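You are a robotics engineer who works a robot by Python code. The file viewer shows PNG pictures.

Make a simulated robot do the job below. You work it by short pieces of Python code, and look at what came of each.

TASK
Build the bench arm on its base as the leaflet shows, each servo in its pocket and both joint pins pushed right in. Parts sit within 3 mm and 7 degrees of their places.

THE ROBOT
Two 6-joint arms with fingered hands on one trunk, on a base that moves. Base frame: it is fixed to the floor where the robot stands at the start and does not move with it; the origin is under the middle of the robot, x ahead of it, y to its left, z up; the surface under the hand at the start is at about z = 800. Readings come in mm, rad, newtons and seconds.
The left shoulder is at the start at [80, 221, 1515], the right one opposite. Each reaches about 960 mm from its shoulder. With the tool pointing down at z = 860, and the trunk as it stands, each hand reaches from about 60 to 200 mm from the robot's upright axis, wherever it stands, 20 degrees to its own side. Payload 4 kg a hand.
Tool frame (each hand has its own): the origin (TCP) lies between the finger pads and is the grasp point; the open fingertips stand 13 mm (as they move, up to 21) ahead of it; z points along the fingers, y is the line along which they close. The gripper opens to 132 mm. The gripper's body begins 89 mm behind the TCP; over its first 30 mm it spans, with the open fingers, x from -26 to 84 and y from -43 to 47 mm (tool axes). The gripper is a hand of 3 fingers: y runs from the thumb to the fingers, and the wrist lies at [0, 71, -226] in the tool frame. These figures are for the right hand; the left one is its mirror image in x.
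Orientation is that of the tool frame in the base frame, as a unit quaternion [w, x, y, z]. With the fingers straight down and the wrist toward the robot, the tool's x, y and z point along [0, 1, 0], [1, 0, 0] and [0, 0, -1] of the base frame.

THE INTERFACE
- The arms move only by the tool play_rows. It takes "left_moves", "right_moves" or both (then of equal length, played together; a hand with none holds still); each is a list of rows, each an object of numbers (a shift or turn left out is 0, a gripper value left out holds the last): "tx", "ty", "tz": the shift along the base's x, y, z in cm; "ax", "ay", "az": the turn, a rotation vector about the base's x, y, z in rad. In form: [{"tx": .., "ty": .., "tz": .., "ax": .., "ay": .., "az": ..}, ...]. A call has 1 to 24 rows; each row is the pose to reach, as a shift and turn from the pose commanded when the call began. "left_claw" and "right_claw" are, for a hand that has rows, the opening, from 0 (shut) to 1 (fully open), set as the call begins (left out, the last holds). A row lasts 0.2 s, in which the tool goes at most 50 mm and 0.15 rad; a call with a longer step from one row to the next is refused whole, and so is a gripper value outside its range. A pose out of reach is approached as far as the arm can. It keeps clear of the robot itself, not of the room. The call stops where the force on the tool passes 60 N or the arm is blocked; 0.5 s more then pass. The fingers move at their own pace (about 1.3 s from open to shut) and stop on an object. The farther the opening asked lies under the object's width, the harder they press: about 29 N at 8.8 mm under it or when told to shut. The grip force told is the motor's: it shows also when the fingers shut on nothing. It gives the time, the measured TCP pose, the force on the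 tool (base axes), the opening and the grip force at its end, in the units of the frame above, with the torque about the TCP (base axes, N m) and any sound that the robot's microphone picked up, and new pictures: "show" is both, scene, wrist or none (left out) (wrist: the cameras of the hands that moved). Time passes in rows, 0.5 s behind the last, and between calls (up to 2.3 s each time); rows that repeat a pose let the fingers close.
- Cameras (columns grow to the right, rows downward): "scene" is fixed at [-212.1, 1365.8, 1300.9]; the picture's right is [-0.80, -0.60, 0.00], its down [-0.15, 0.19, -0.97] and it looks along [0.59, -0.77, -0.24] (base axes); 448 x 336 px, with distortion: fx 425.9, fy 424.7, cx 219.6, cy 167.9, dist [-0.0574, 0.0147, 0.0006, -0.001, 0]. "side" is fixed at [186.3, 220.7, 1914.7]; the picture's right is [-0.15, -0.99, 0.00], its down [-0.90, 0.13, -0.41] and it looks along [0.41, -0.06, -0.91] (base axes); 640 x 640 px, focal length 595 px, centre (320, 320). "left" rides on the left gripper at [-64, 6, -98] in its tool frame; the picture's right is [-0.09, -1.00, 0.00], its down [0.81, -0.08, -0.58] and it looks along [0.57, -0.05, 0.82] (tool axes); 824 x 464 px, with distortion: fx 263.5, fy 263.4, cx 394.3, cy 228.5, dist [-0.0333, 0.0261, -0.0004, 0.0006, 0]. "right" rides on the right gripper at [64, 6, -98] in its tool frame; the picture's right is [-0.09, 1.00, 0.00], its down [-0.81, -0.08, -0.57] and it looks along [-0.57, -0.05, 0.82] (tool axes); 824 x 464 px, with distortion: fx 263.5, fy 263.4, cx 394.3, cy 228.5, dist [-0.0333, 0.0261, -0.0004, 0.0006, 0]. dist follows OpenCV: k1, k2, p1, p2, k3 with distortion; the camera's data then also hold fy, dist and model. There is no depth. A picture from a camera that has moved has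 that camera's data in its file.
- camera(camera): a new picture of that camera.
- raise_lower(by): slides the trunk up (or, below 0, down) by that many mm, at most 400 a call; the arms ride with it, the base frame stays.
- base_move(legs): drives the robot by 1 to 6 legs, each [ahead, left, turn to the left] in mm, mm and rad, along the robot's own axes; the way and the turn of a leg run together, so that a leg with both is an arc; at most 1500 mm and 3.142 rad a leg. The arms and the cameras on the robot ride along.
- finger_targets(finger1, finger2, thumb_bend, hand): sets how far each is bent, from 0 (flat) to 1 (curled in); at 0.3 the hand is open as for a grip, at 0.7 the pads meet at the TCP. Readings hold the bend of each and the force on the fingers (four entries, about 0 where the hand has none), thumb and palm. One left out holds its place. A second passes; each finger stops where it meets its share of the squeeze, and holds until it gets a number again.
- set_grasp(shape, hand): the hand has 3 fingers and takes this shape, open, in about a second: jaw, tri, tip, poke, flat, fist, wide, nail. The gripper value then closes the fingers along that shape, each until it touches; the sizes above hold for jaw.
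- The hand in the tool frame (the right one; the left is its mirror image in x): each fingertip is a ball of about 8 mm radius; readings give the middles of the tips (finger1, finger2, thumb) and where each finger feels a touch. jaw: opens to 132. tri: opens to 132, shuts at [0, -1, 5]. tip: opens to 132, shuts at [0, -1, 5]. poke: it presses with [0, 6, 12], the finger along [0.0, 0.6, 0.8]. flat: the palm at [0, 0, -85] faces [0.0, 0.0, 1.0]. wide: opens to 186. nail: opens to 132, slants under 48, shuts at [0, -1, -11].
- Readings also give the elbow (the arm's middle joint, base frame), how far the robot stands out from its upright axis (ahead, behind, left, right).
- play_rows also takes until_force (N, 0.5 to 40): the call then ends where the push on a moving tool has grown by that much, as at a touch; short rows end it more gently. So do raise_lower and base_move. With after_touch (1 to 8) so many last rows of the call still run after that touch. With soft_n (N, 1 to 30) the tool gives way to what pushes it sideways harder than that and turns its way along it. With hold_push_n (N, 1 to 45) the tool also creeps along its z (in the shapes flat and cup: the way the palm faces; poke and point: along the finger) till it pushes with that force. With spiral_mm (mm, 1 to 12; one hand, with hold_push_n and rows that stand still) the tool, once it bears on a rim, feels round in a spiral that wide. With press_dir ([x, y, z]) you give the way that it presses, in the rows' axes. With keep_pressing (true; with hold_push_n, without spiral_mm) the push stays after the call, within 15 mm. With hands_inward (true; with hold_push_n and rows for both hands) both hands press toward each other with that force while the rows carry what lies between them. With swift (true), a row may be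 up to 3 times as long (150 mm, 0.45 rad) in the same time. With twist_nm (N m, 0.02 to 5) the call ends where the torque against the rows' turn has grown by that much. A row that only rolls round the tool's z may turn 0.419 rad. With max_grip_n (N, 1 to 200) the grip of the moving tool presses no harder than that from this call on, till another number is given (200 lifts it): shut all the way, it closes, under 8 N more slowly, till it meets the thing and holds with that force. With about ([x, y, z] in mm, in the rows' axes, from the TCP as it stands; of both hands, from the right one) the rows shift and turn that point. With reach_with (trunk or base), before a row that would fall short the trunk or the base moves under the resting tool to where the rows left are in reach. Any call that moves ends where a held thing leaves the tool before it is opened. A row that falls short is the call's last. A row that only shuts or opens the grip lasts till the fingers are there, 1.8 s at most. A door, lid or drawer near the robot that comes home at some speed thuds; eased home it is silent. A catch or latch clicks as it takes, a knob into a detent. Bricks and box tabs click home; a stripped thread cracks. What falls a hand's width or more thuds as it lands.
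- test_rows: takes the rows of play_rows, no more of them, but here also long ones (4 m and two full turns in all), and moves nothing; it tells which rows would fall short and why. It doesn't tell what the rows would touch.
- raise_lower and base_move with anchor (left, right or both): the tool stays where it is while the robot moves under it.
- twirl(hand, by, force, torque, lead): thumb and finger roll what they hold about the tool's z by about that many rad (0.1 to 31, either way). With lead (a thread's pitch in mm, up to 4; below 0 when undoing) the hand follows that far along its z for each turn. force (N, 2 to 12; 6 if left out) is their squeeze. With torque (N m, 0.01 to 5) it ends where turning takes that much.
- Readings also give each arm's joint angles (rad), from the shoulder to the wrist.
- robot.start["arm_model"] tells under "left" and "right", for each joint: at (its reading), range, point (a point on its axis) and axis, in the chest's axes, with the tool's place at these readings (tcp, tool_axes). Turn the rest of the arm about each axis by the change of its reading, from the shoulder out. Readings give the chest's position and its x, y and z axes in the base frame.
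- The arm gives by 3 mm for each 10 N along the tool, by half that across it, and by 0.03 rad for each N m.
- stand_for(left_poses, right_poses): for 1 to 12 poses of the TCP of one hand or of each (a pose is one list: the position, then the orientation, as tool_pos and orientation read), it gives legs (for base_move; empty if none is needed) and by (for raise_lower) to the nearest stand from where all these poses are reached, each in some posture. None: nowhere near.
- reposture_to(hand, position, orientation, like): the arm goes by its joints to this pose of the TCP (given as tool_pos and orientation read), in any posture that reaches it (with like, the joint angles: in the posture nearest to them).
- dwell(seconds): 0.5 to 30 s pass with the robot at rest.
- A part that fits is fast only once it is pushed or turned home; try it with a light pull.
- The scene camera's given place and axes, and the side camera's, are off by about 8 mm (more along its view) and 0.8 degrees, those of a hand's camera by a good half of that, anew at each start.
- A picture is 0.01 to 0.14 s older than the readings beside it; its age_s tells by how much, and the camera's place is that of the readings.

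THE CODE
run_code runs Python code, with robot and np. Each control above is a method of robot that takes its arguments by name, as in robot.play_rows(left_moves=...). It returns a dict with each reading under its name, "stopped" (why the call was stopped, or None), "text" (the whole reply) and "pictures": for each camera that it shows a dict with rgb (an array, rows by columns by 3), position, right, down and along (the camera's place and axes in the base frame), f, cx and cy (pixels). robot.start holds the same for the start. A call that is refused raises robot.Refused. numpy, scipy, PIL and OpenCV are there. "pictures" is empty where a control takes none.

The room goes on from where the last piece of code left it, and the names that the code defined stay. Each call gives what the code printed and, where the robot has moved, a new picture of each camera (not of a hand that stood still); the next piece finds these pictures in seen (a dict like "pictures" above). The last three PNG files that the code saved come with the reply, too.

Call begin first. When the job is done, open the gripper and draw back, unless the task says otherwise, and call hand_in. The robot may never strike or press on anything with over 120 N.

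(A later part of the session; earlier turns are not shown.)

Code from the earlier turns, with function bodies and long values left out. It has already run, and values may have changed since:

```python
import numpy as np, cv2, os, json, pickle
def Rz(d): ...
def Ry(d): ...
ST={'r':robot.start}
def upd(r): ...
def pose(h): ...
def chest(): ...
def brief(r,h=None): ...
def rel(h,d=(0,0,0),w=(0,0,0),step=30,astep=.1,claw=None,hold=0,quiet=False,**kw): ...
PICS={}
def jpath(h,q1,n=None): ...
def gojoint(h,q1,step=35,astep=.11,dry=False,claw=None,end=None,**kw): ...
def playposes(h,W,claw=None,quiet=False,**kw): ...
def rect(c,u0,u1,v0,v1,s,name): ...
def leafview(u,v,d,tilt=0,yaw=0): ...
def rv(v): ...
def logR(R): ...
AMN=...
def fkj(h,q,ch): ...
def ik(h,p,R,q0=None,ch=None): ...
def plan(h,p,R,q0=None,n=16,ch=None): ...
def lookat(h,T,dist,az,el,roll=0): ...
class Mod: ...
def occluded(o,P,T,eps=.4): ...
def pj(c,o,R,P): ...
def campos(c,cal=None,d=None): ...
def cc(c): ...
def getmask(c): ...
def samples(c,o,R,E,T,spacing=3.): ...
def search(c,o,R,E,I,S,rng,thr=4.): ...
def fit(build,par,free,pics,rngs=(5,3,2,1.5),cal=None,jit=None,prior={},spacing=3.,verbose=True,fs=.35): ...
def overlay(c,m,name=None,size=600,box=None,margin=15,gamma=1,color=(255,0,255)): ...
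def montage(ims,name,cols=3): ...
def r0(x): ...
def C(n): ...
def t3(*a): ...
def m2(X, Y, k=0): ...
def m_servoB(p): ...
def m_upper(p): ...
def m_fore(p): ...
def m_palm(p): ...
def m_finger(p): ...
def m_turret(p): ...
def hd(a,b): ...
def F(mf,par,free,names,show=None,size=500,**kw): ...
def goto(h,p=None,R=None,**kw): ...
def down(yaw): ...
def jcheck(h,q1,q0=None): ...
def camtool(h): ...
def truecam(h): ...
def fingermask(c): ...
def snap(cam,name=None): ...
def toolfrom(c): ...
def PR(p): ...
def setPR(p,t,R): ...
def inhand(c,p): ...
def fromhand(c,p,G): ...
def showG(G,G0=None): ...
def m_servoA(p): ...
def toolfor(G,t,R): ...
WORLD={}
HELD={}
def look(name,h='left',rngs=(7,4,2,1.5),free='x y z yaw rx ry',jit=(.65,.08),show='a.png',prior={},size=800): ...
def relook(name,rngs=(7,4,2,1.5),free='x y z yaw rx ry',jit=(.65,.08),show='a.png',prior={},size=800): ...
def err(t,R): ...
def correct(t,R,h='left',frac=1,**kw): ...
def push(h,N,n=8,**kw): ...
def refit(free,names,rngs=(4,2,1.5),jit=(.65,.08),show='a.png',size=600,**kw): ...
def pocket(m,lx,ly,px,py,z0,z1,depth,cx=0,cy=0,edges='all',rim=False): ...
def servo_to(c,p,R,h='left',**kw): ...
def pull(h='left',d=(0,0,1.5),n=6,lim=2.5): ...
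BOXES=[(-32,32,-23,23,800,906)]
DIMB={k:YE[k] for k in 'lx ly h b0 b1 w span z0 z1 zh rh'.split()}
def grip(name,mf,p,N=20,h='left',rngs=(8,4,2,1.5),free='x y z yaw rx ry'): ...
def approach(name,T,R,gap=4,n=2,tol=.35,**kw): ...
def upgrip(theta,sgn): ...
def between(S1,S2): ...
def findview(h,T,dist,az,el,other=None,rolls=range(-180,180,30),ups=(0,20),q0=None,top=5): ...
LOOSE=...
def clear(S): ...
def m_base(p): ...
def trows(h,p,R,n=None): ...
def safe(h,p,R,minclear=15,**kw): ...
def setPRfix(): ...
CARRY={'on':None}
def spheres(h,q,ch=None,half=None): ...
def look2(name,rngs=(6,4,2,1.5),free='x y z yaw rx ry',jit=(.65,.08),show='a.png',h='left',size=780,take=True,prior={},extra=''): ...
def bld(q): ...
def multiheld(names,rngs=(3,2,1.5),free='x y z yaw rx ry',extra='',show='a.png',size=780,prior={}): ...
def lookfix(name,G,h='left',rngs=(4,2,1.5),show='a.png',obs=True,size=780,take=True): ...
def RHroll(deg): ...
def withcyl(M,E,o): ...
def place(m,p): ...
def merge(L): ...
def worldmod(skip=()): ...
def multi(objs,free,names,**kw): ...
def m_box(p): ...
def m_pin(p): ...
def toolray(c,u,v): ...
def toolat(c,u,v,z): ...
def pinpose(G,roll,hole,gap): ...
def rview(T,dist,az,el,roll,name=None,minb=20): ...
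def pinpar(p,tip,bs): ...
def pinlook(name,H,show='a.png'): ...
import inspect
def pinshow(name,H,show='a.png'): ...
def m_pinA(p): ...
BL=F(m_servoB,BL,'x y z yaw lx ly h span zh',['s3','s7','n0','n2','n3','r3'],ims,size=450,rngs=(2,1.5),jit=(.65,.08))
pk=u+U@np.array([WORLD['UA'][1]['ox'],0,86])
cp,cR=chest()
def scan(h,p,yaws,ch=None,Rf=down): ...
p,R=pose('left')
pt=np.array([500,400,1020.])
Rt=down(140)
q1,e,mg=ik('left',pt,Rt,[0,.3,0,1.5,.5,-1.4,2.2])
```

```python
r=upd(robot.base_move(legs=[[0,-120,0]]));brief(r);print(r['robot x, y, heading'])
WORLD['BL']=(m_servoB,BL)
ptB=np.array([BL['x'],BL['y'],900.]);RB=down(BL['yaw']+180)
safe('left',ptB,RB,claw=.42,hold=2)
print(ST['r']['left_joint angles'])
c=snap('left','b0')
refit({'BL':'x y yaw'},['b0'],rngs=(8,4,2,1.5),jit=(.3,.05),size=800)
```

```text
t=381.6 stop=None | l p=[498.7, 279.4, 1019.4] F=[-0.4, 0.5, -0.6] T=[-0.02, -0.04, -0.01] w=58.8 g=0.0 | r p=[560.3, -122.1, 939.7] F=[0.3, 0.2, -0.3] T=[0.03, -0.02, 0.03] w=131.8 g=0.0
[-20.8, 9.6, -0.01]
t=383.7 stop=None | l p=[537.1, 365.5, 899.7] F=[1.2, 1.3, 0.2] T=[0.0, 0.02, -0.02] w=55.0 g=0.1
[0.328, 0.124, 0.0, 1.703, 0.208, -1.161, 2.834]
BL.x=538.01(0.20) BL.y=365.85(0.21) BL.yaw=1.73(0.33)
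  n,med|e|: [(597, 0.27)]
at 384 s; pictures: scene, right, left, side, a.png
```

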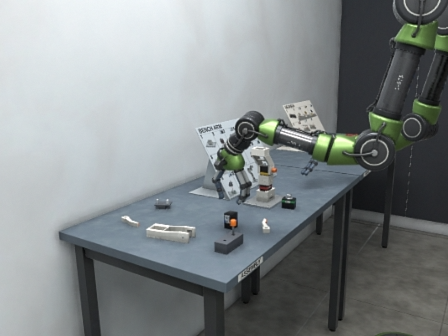

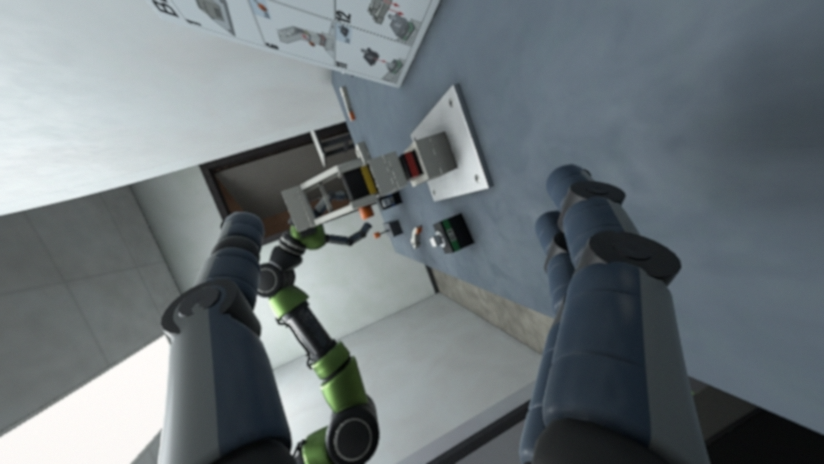

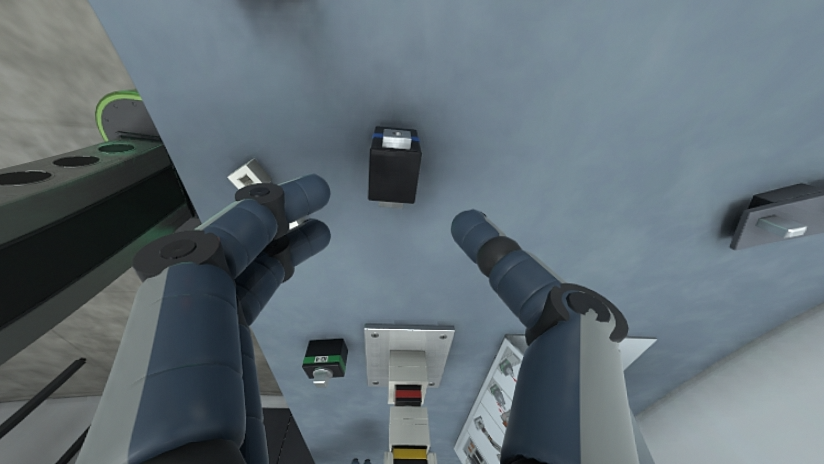

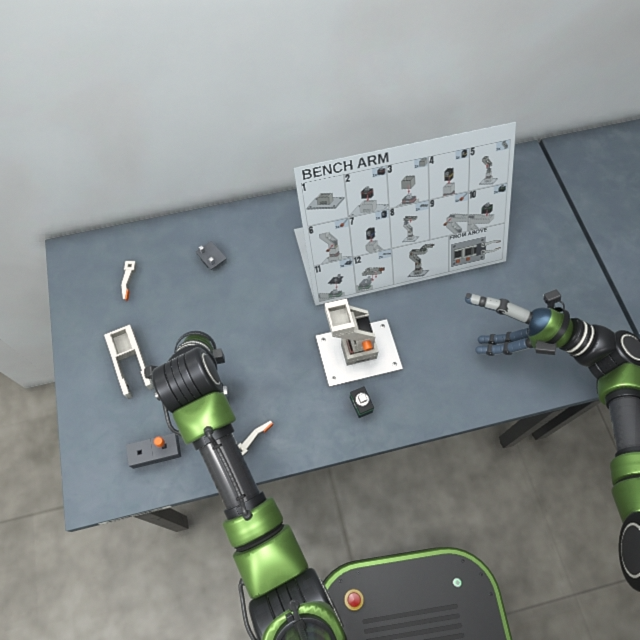

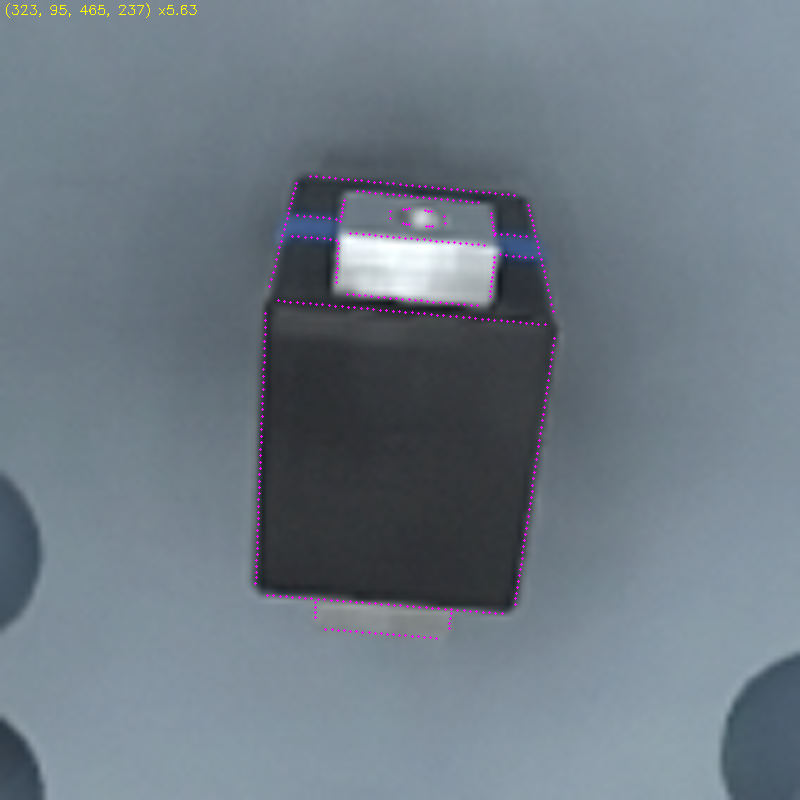

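```python
c=PICS['b0'];BL=WORLD['BL'][1]
LOOSE.pop('BL')
RB=down(BL['yaw']+180)
servo_to(c,[BL['x'],BL['y'],866],RB,hold=1)
c=snap('left','b1');refit({'BL':'x y yaw'},['b1'],rngs=(5,3,1.5),jit=(.5,.05),show=None)
RB=down(BL['yaw']+180)
servo_to(c,[BL['x'],BL['y'],842.5],RB,step=3,until_force=4,hold=1)
mf,p=WORLD.pop('BL')
p=grip('b2',mf,p,N=22)
```

```text
t=385.6 stop=None | l p=[538.3, 367.1, 865.5] F=[-0.7, -0.4, 0.0] T=[0.0, 0.01, 0.0] w=55.0 g=0.1
BL.x=537.92(0.22) BL.y=366.90(0.28) BL.yaw=1.53(0.27)
  n,med|e|: [(591, 0.28)]
t=387.6 stop=None | l p=[540.5, 367.4, 842.0] F=[-0.1, -0.6, -0.8] T=[-0.03, -0.01, 0.0] w=55.0 g=0.1
t=390.3 stop=None | l p=[540.4, 367.4, 841.8] F=[1.0, -0.1, -0.3] T=[0.06, 0.01, 0.01] w=25.0 g=22.7
[[-11.9, 20.7, 5.7], [11.8, 22.8, 4.6], [-0.9, -20.1, 4.5]] [11.4, 10.4, 0.0, 0.0, 22.0, 0.1]
x=540.15(0.35) y=365.47(0.43) z=801.00(0.39) yaw=-0.60(0.24) rx=-0.24(0.16) ry=-1.53(0.25)
  n,med|e|: [(554, 0.36)]
in hand t [ 0.67 -0.71 41.15] change [ 1.83 -3.26  0.93] rot [1.57 0.25 2.05]
  d [-0.92  0.37  0.7  -0.03  0.03 -0.08] tool [539.27 365.98 842.15] read [540.4 367.4 841.8]
at 390 s; pictures: scene, left, side, a.png
```

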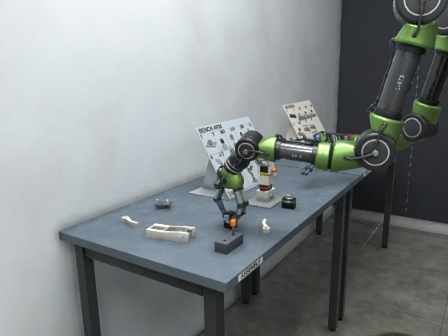

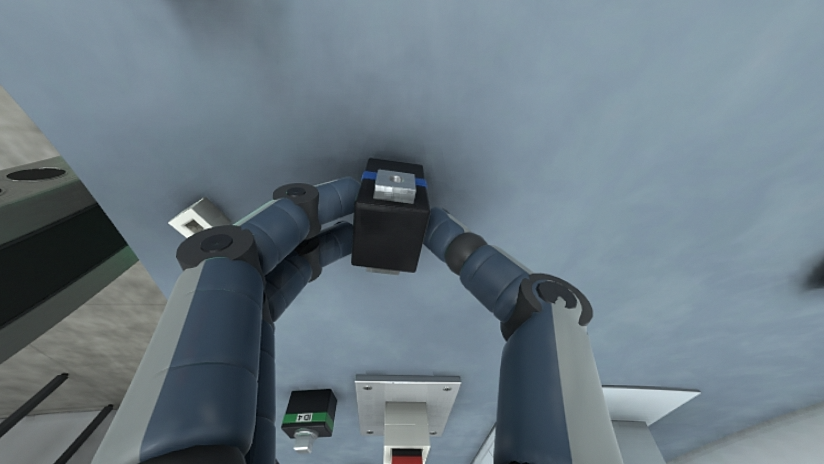

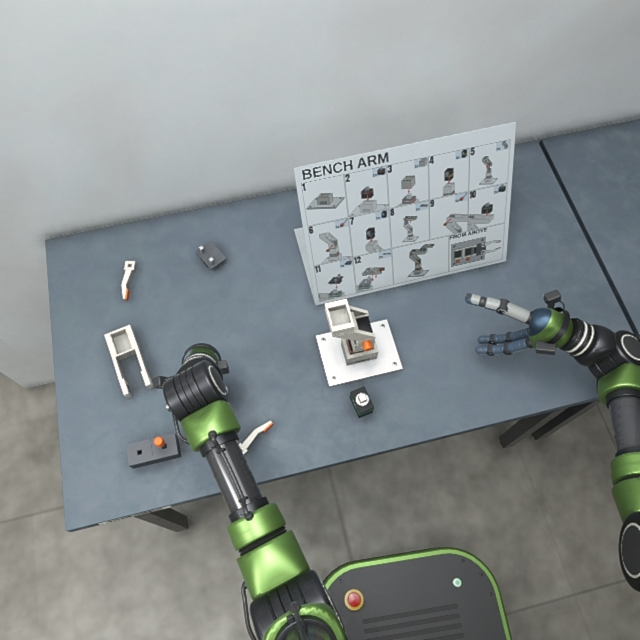

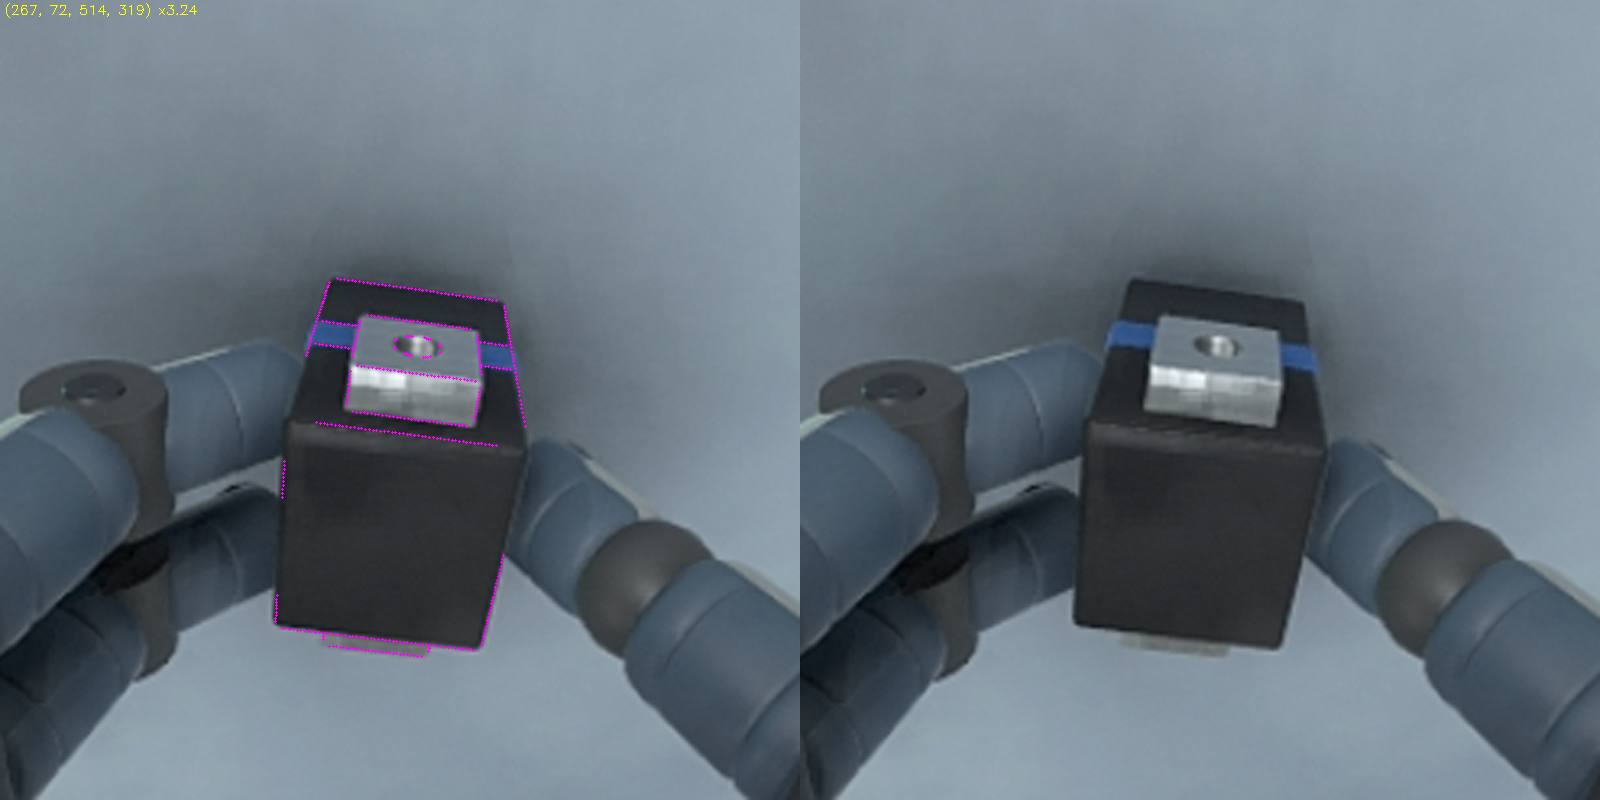

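```python
CARRY['on']='left'
rel('left',[0,0,40],step=8)
safe('left',np.array([545,250,990.]),down(120),step=25)
r=upd(robot.raise_lower(by=100));brief(r)
r=upd(robot.base_move(legs=[[0,120,0]]));brief(r);print(r['robot x, y, heading'],r['chest position'])
p=look('b3',rngs=(7,4,2,1.5))
u,U=PR(WORLD['UA'][1]);pk=u+U@np.array([WORLD['UA'][1]['ox'],0,86])
TB=pk.copy();RBt=U.copy()
for k in(0,180):
    tp,tR=toolfor(HELD['G'],pk+[0,0,30],U@Rz(k));print(k,tp,tR[:,1],plan('left',tp,tR))
```

```text
t=392.0 stop=None | l p=[540.6, 367.7, 882.1] F=[-0.5, 0.6, -0.5] T=[-0.01, 0.02, 0.0] w=25.0 g=21.9
t=394.6 stop=None | l p=[543.9, 248.2, 989.3] F=[1.0, 0.5, -1.3] T=[0.0, -0.04, -0.03] w=24.9 g=22.1
t=396.4 stop=None | l p=[543.7, 248.3, 1088.7] F=[0.1, -0.1, -0.2] T=[0.04, 0.0, 0.04] w=24.9 g=21.8 | r p=[560.0, -125.8, 1038.4] F=[0.5, -0.2, -0.7] T=[0.01, 0.03, 0.03] w=131.8 g=0.0
t=398.6 stop=None | l p=[545.0, 364.6, 1090.6] F=[0.1, 0.2, -0.3] T=[0.03, 0.01, -0.01] w=24.8 g=22.1 | r p=[560.2, -8.2, 1040.2] F=[0.2, 0.0, 0.3] T=[0.03, -0.01, 0.02] w=131.8 g=0.1
[-17.8, 127.6, -0.009] [-15.8, 128.3, 1544.5]
x=543.07(0.21) y=364.15(0.32) z=1049.36(0.27) yaw=-62.25(0.23) rx=-1.58(0.14) ry=-0.43(0.23)
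  n,med|e|: [(831, 0.27)]
in hand t [ 1.08 -0.61 40.94] change [ 0.41  0.1  -0.22] rot [-0.97  0.84 -0.26]
  d [-0.25  0.71 -0.47 -0.07  0.04  0.02] tool [ 543.87  365.33 1090.29] read [ 545.   364.6 1090.6]
0 [ 584.56  127.41 1081.45] [-0.12  0.99 -0.01] (array([-0.27,  0.44,  0.  ,  1.48,  0.63, -1.58,  2.09]), {'err': 0.0, 'margin': 0.28, 'j5': np.float64(1.58), 'dj': np.float64(0.03), 'clear': (26, 'tower')})
180 [ 584.37  126.65 1081.46] [ 0.12 -0.99  0.02] (array([-0.39,  1.07,  0.  ,  0.6 , -0.75, -1.83,  3.  ]), {'err': 525.5, 'margin': 0.0, 'j5': np.float64(1.39), 'dj': np.float64(0.65), 'clear': (134, 'tower')})
at 399 s; pictures: scene, right, left, side, a.png
```

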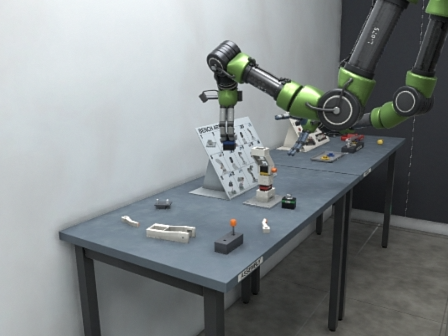

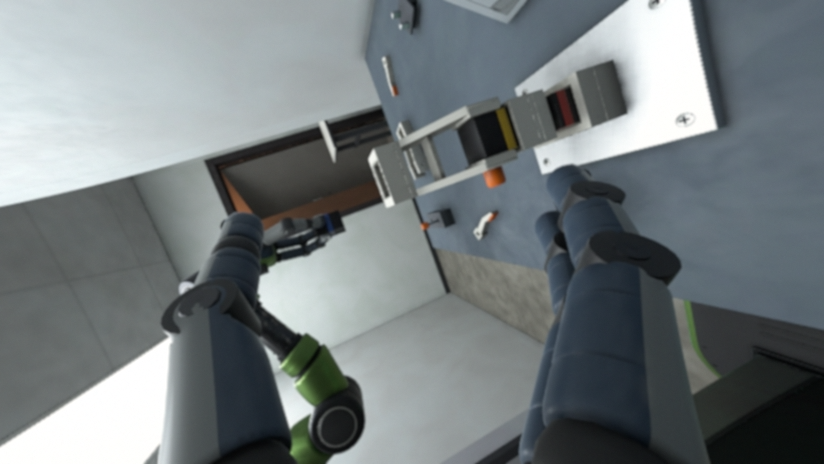

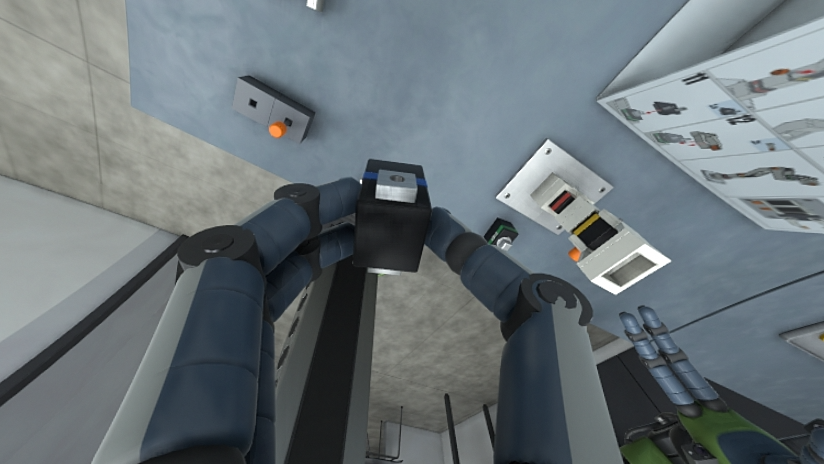

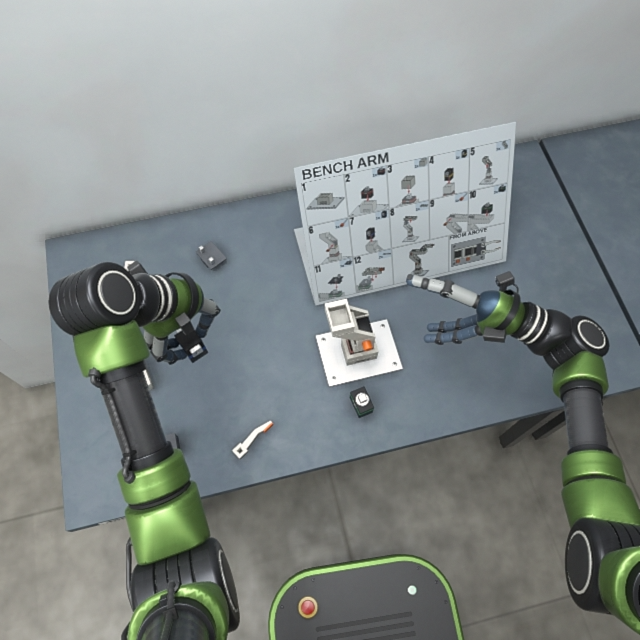

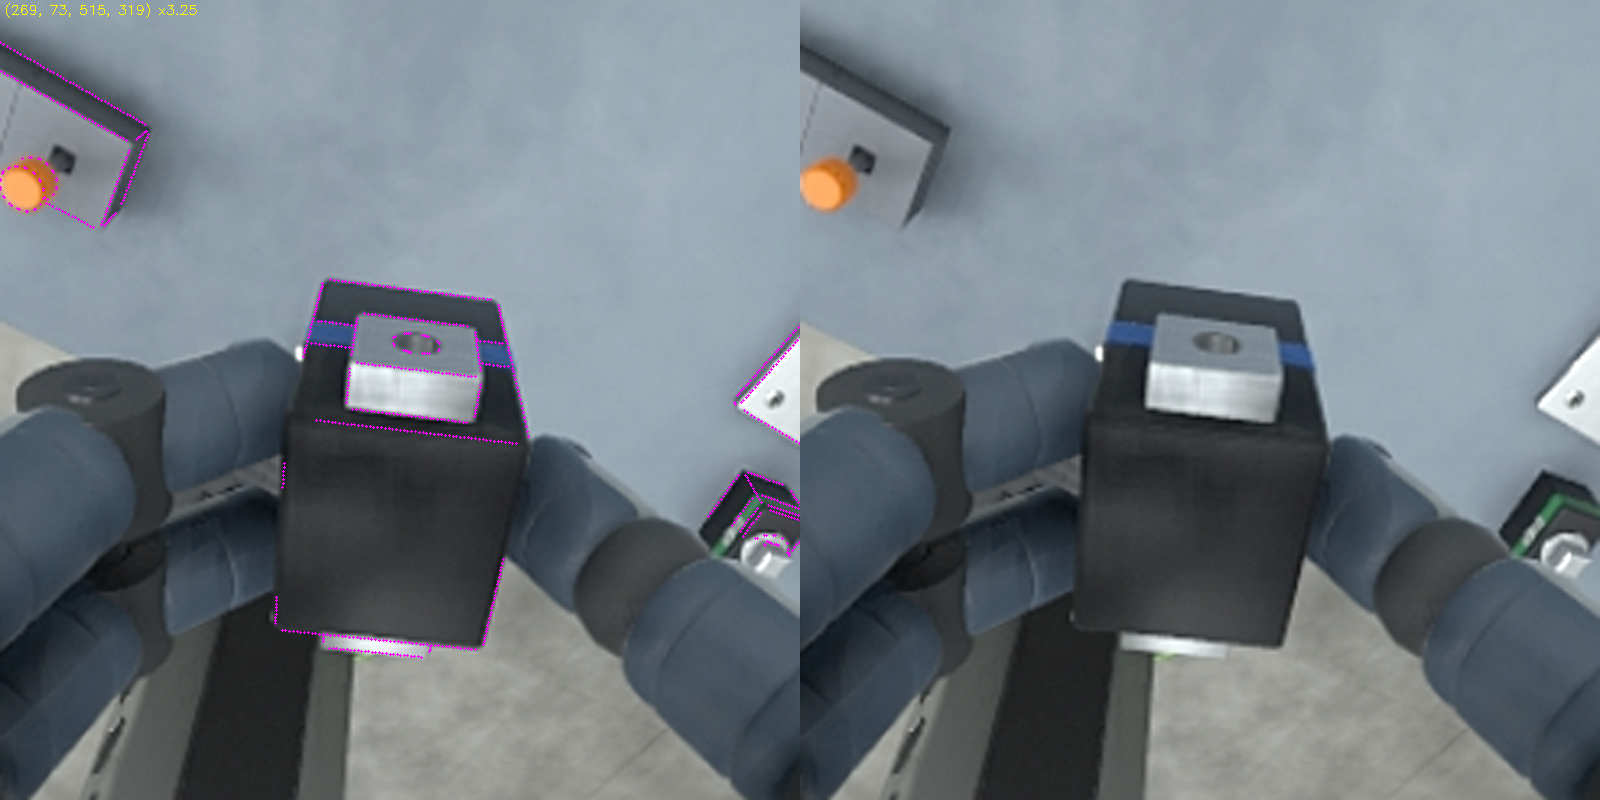

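```python
tp,tR=toolfor(HELD['G'],pk+[0,0,28],U)
q,inf=plan('left',tp,tR);print(between(spheres('left',q),spheres('right',ST['r']['right_joint angles'])))
safe('left',tp,tR,step=20,hold=2)
p=look2('b4',rngs=(7,4,2,1.5))
err(pk,U)
```

```text
53.3476034877376
t=401.6 stop=None | l p=[585.6, 128.2, 1078.4] F=[0.6, -0.1, -1.0] T=[-0.01, -0.01, 0.03] w=24.8 g=22.0
x=585.13(0.15) y=127.83(0.23) z=1038.34(0.19) yaw=-84.66(0.24) rx=-0.10(0.17) ry=-0.59(0.23)
  n,med|e|: [(664, 0.22), (858, 0.31)]
in hand t [ 1.09 -0.61 41.14] change [0.01 0.   0.2 ] rot [-0.12 -0.04 -0.09]
  d [0.73 0.95 0.78 0.01 0.12 0.14] [-0.13 -0.55  1.6   0.05  0.03 -0.12] tool [ 585.28  128.73 1079.48]
  to target: world [ -0.56  -1.34 -27.84] assembly XYZ [  1.29  -0.67 -27.84] rot deg (assembly) [ 0.18 -0.18 -0.24]
at 402 s; pictures: scene, left, side, a.png
```

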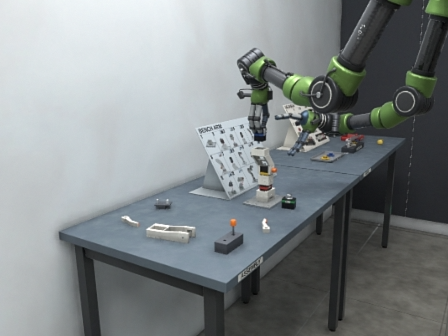

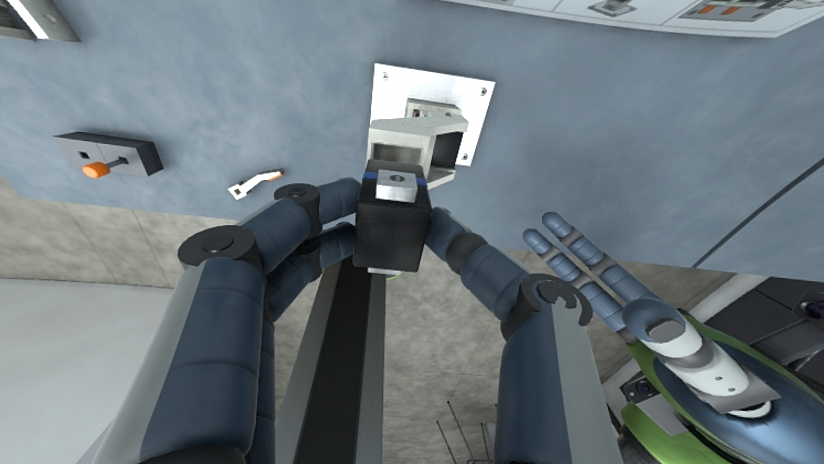

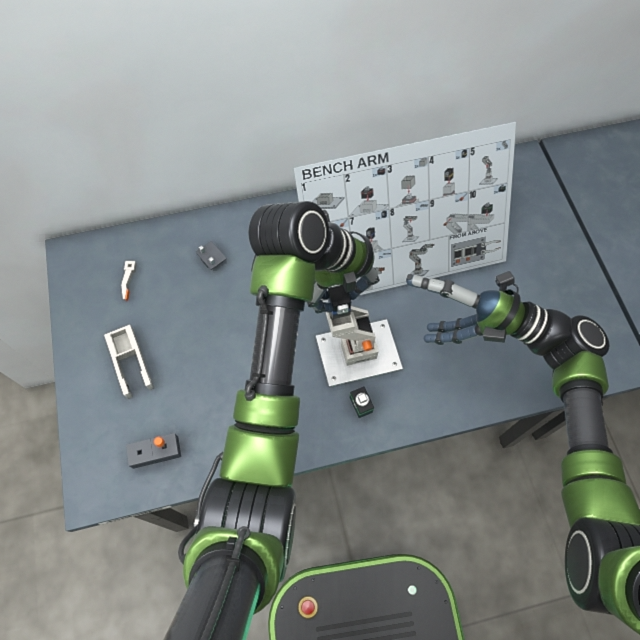

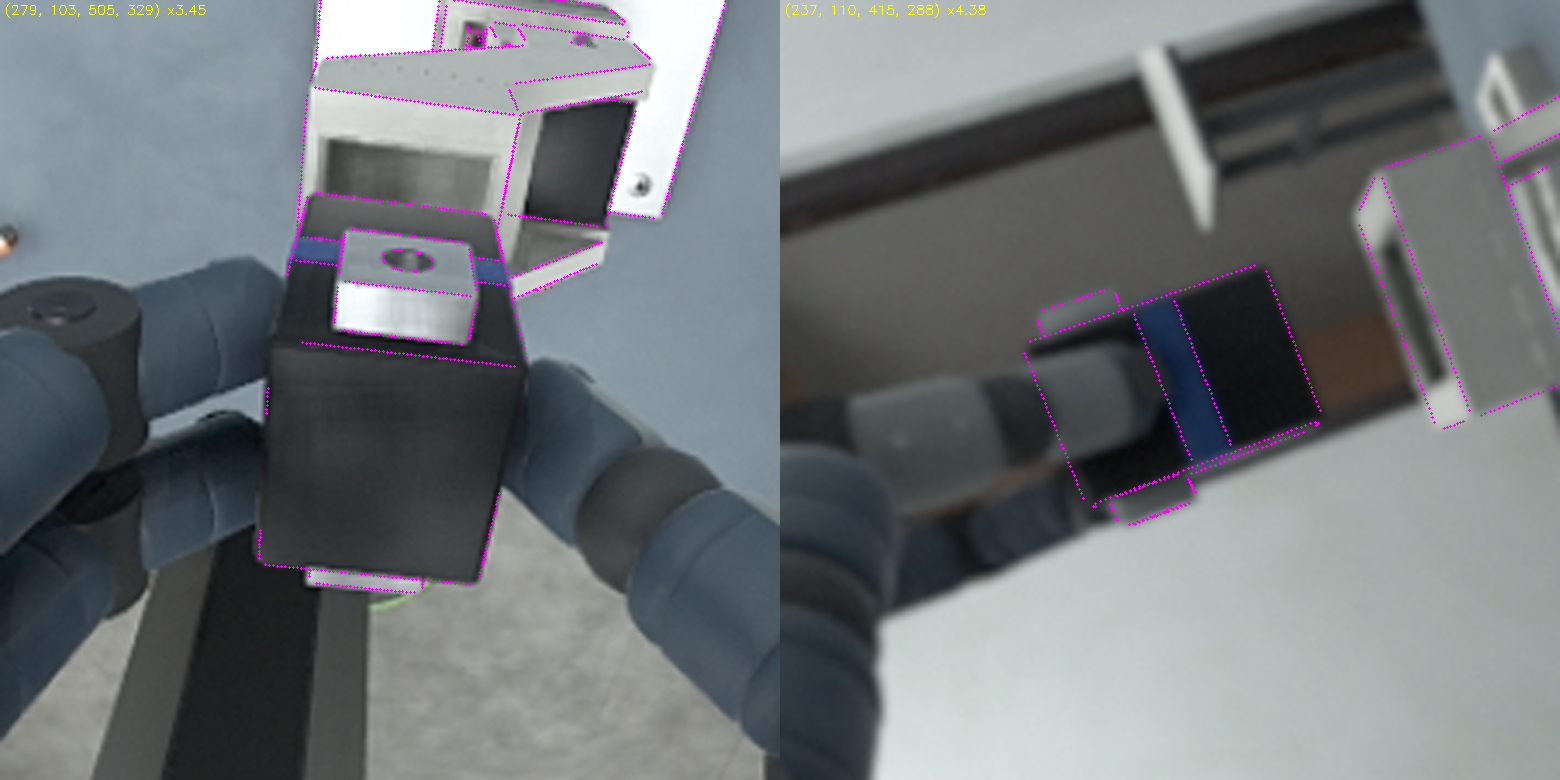

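```python
for i in range(2):
    correct(pk+[0,0,4],U,quiet=True)
    p=look2('b5%d'%i,rngs=(5,3,1.5));d,w=err(pk+[0,0,4],U)
    if np.linalg.norm(d[:2])<.4 and np.linalg.norm(w)<.015: break
```

```text
to target: world [ -0.56  -1.34 -23.84] assembly XYZ [  1.29  -0.67 -23.84] rot deg (assembly) [ 0.18 -0.18 -0.24]
x=583.02(0.20) y=125.45(0.29) z=1015.47(0.21) yaw=-85.00(0.25) rx=-0.33(0.23) ry=-1.34(0.33)
  n,med|e|: [(657, 0.22), (813, 0.3)]
in hand t [ 1.54 -0.82 41.32] change [ 0.45 -0.21  0.19] rot [ 0.2   0.44 -0.11]
  d [ 0.94 -0.28  1.04 -0.05  0.09  0.06] [-0.74 -0.59  0.36  0.03  0.12 -0.1 ] tool [ 583.42  126.98 1056.8 ]
  to target: world [ 1.55  1.04 -0.97] assembly XYZ [-0.9   1.64 -0.97] rot deg (assembly) [0.42 0.57 0.1 ]
  to target: world [ 1.55  1.04 -0.97] assembly XYZ [-0.9   1.64 -0.97] rot deg (assembly) [0.42 0.57 0.1 ]
x=585.15(0.17) y=127.51(0.22) z=1014.28(0.20) yaw=-85.27(0.24) rx=0.30(0.20) ry=-0.04(0.27)
  n,med|e|: [(662, 0.22), (828, 0.29)]
in hand t [ 1.04 -0.25 41.05] change [-0.5   0.57 -0.27] rot [-0.63 -0.44  0.29]
  d [ 1.77  0.31  0.91 -0.04  0.03  0.07] [-0.76 -0.59  0.35  0.03  0.11 -0.09] tool [ 585.01  127.92 1055.34]
  to target: world [-0.57 -1.02  0.22] assembly XYZ [ 0.96 -0.66  0.22] rot deg (assembly) [-0.21 -0.73  0.36]
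at 403 s; pictures: scene, left, side, a.png
```

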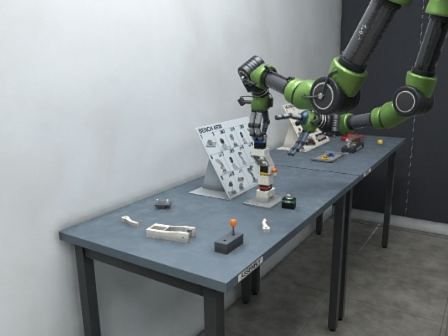

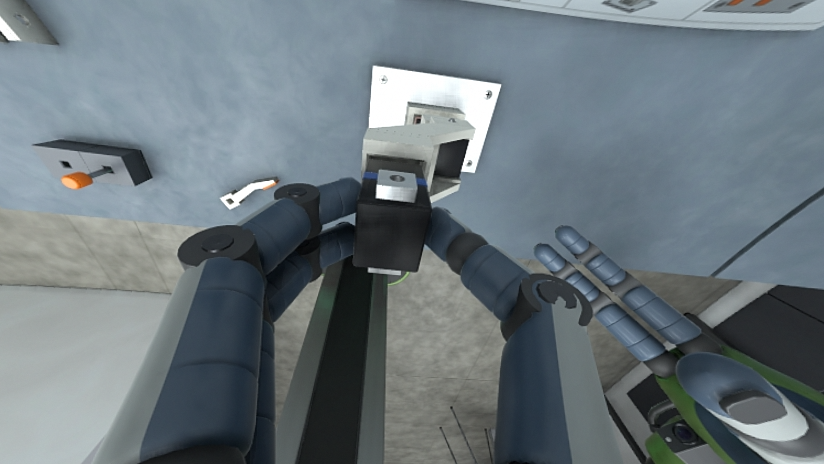

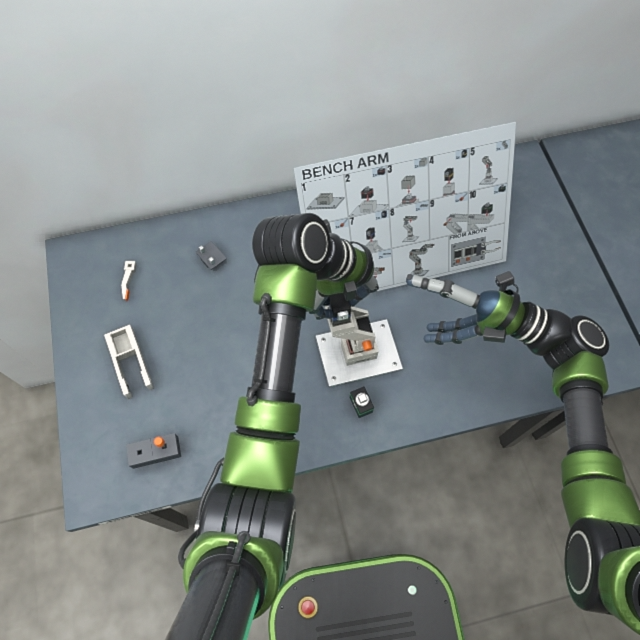

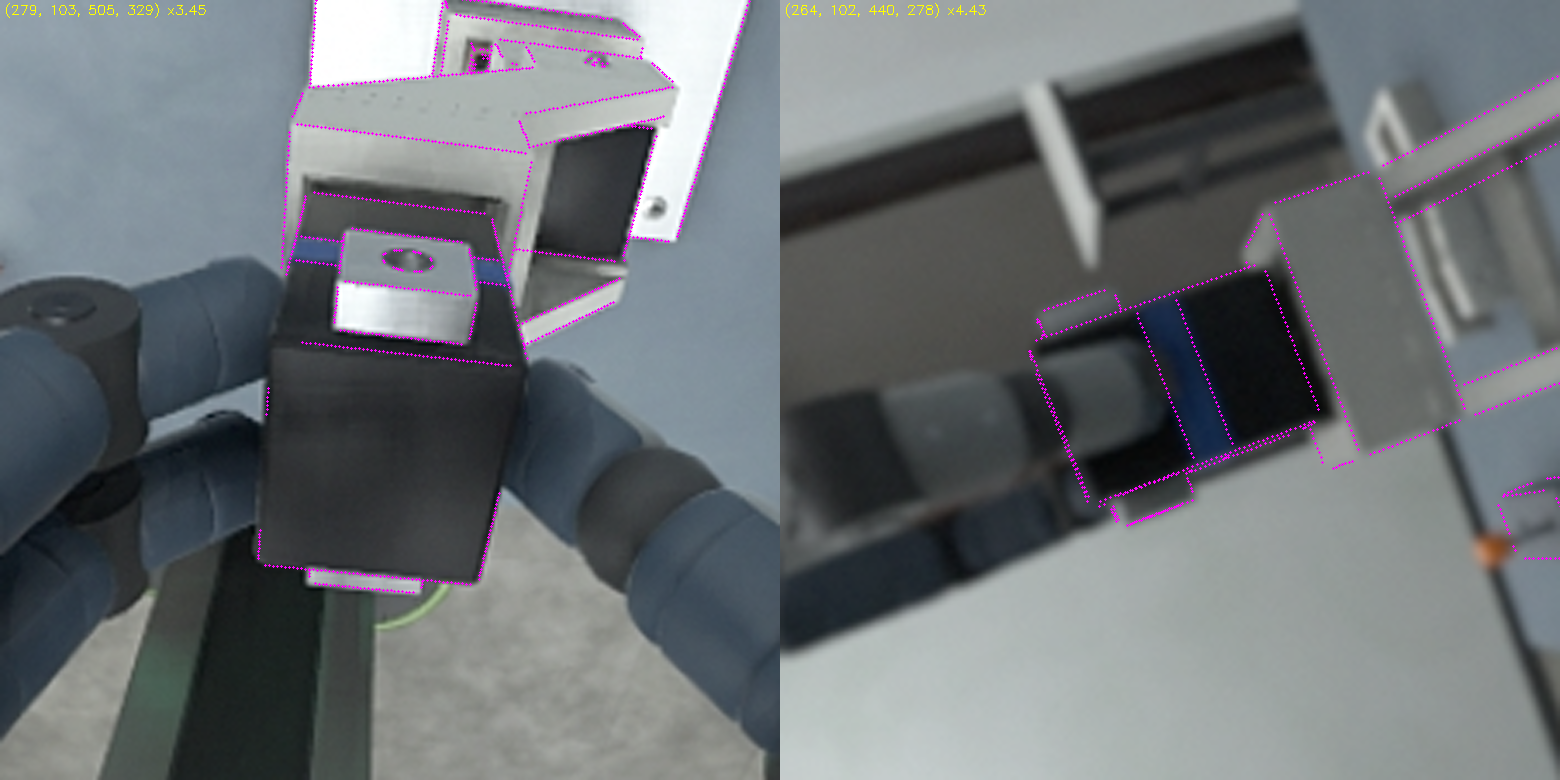

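```python
rel('left',[-.3,-.55,0],hold=1,quiet=True)
r=rel('left',[0,0,-24],step=1.1,until_force=4);print(r.get('heard'))
p=look2('b6',rngs=(5,3,1.5));d,w=err(pk,U)
```

```text
t=409.0 stop=stopped in row 22 (left hand): the force on the tool changed by as much as was asked; the commanded pose now lies on the row's line, as far along as the tool got | l p=[586.0, 127.7, 1034.2] F=[-0.3, 0.0, 0.6] T=[0.0, 0.01, -0.02] w=24.8 g=22.2 heard=snap
snap
x=584.71(0.24) y=127.06(0.37) z=993.85(0.21) yaw=-85.46(0.29) rx=-0.18(0.27) ry=0.31(0.46)
  n,med|e|: [(716, 0.23), (800, 0.29)]
in hand t [ 1.41 -0.11 41.1 ] change [0.37 0.13 0.04] rot [-0.23  0.35  0.2 ]
  d [0.62 0.7  1.03 0.02 0.1  0.02] [-0.54 -0.62  0.34  0.03  0.14 -0.1 ] tool [ 585.05  127.31 1034.97]
  to target: world [-0.14 -0.57 16.65] assembly XYZ [ 0.56 -0.19 16.65] rot deg (assembly) [ 0.27 -1.08  0.55]
at 409 s; pictures: scene, left, side, a.png
```

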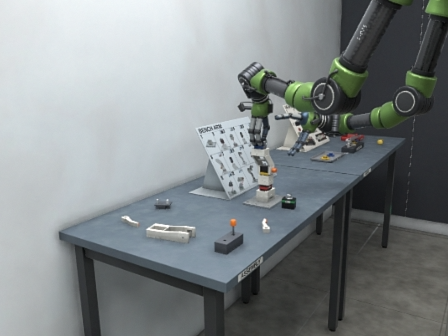

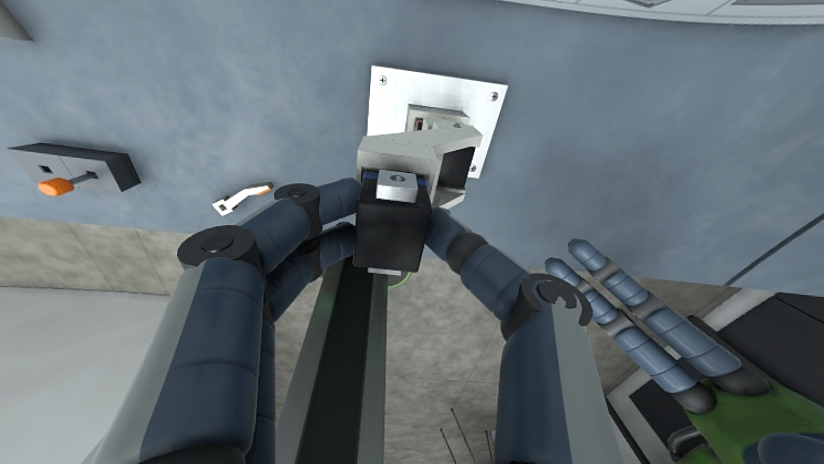

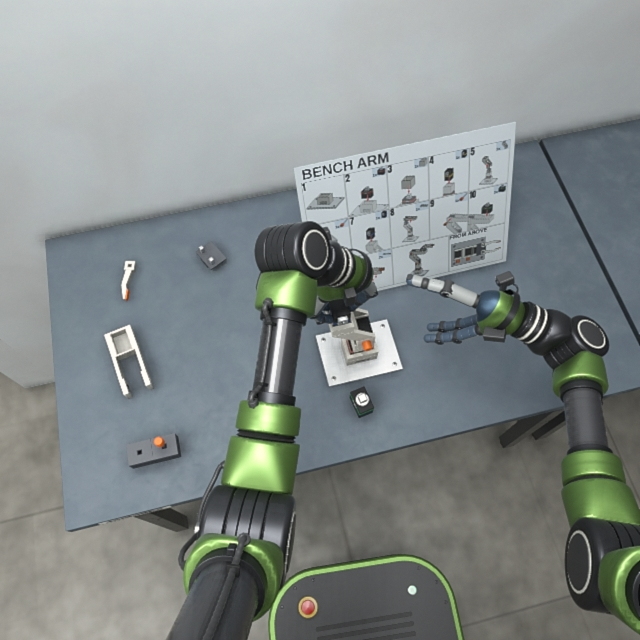

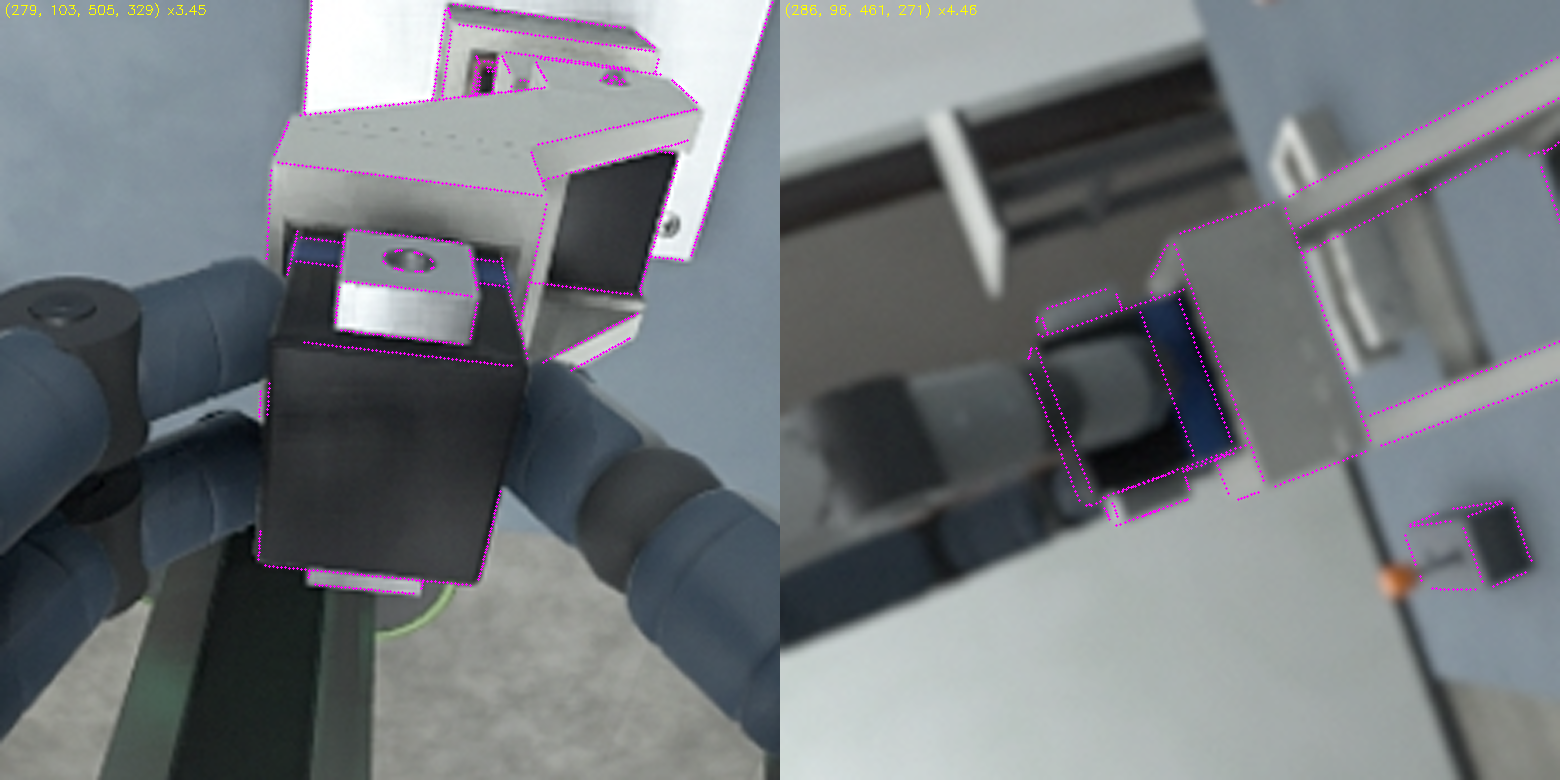

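```python
z0=pose('left')[0][2]
ok=pull('left',(0,0,1.0),n=4,lim=2.5);print('fast',ok)
rel('left',[0,0,z0-pose('left')[0][2]+.3],hold=1,step=1,until_force=5)
rel('left',claw=.4,hold=3)
CARRY['on']=None
WORLD['BL']=(m_servoB,dict(HELD['p']))
rel('left',[0,0,55],step=8,hold=1)
snap('left','b7');snap('right','b7o')
refit({'BL':'x y z yaw ry','UA':'x y z ry'},['b7','b7o'],size=750)
u,U=PR(WORLD['UA'][1]);t,R=PR(WORLD['BL'][1]);print(U.T@(t-u))
BOXES.append((-61,-29,-24,24,1010,1044))
```

```text
[585.8, 127.6, 1034.3] [ 0.61 -0.11  0.37] 
[584.4, 127.1, 1033.2] [-0.14 -0.15 -1.61] 
[585.2, 126.8, 1036.2] [-0.66 -0.69 -2.49] 
[585.5, 127.0, 1035.3] [-0.15 -1.51 -5.  ] 
fast True
t=414.0 stop=None | l p=[585.5, 127.4, 1035.1] F=[-0.5, -1.8, -4.6] T=[-0.04, 0.06, 0.0] w=24.5 g=22.3
t=416.6 stop=None | l p=[584.5, 128.2, 1035.9] F=[-0.7, 0.5, -0.5] T=[0.0, -0.03, -0.02] w=51.9 g=0.0
t=418.7 stop=None | l p=[585.2, 126.7, 1091.0] F=[0.3, -0.6, 1.0] T=[0.02, 0.01, 0.01] w=51.9 g=0.1
BL.x=584.28(0.17) BL.y=127.42(0.51) BL.z=994.33(0.22) BL.yaw=-86.05(0.35) BL.ry=0.92(0.60) UA.x=588.28(0.11) UA.y=81.15(0.34) UA.z=925.97(0.24) UA.ry=-0.51(0.25)
  n,med|e|: [(633, 0.19), (848, 0.27)]
[-45.83   0.22  68.78]
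at 419 s; pictures: scene, left, side, a.png
```

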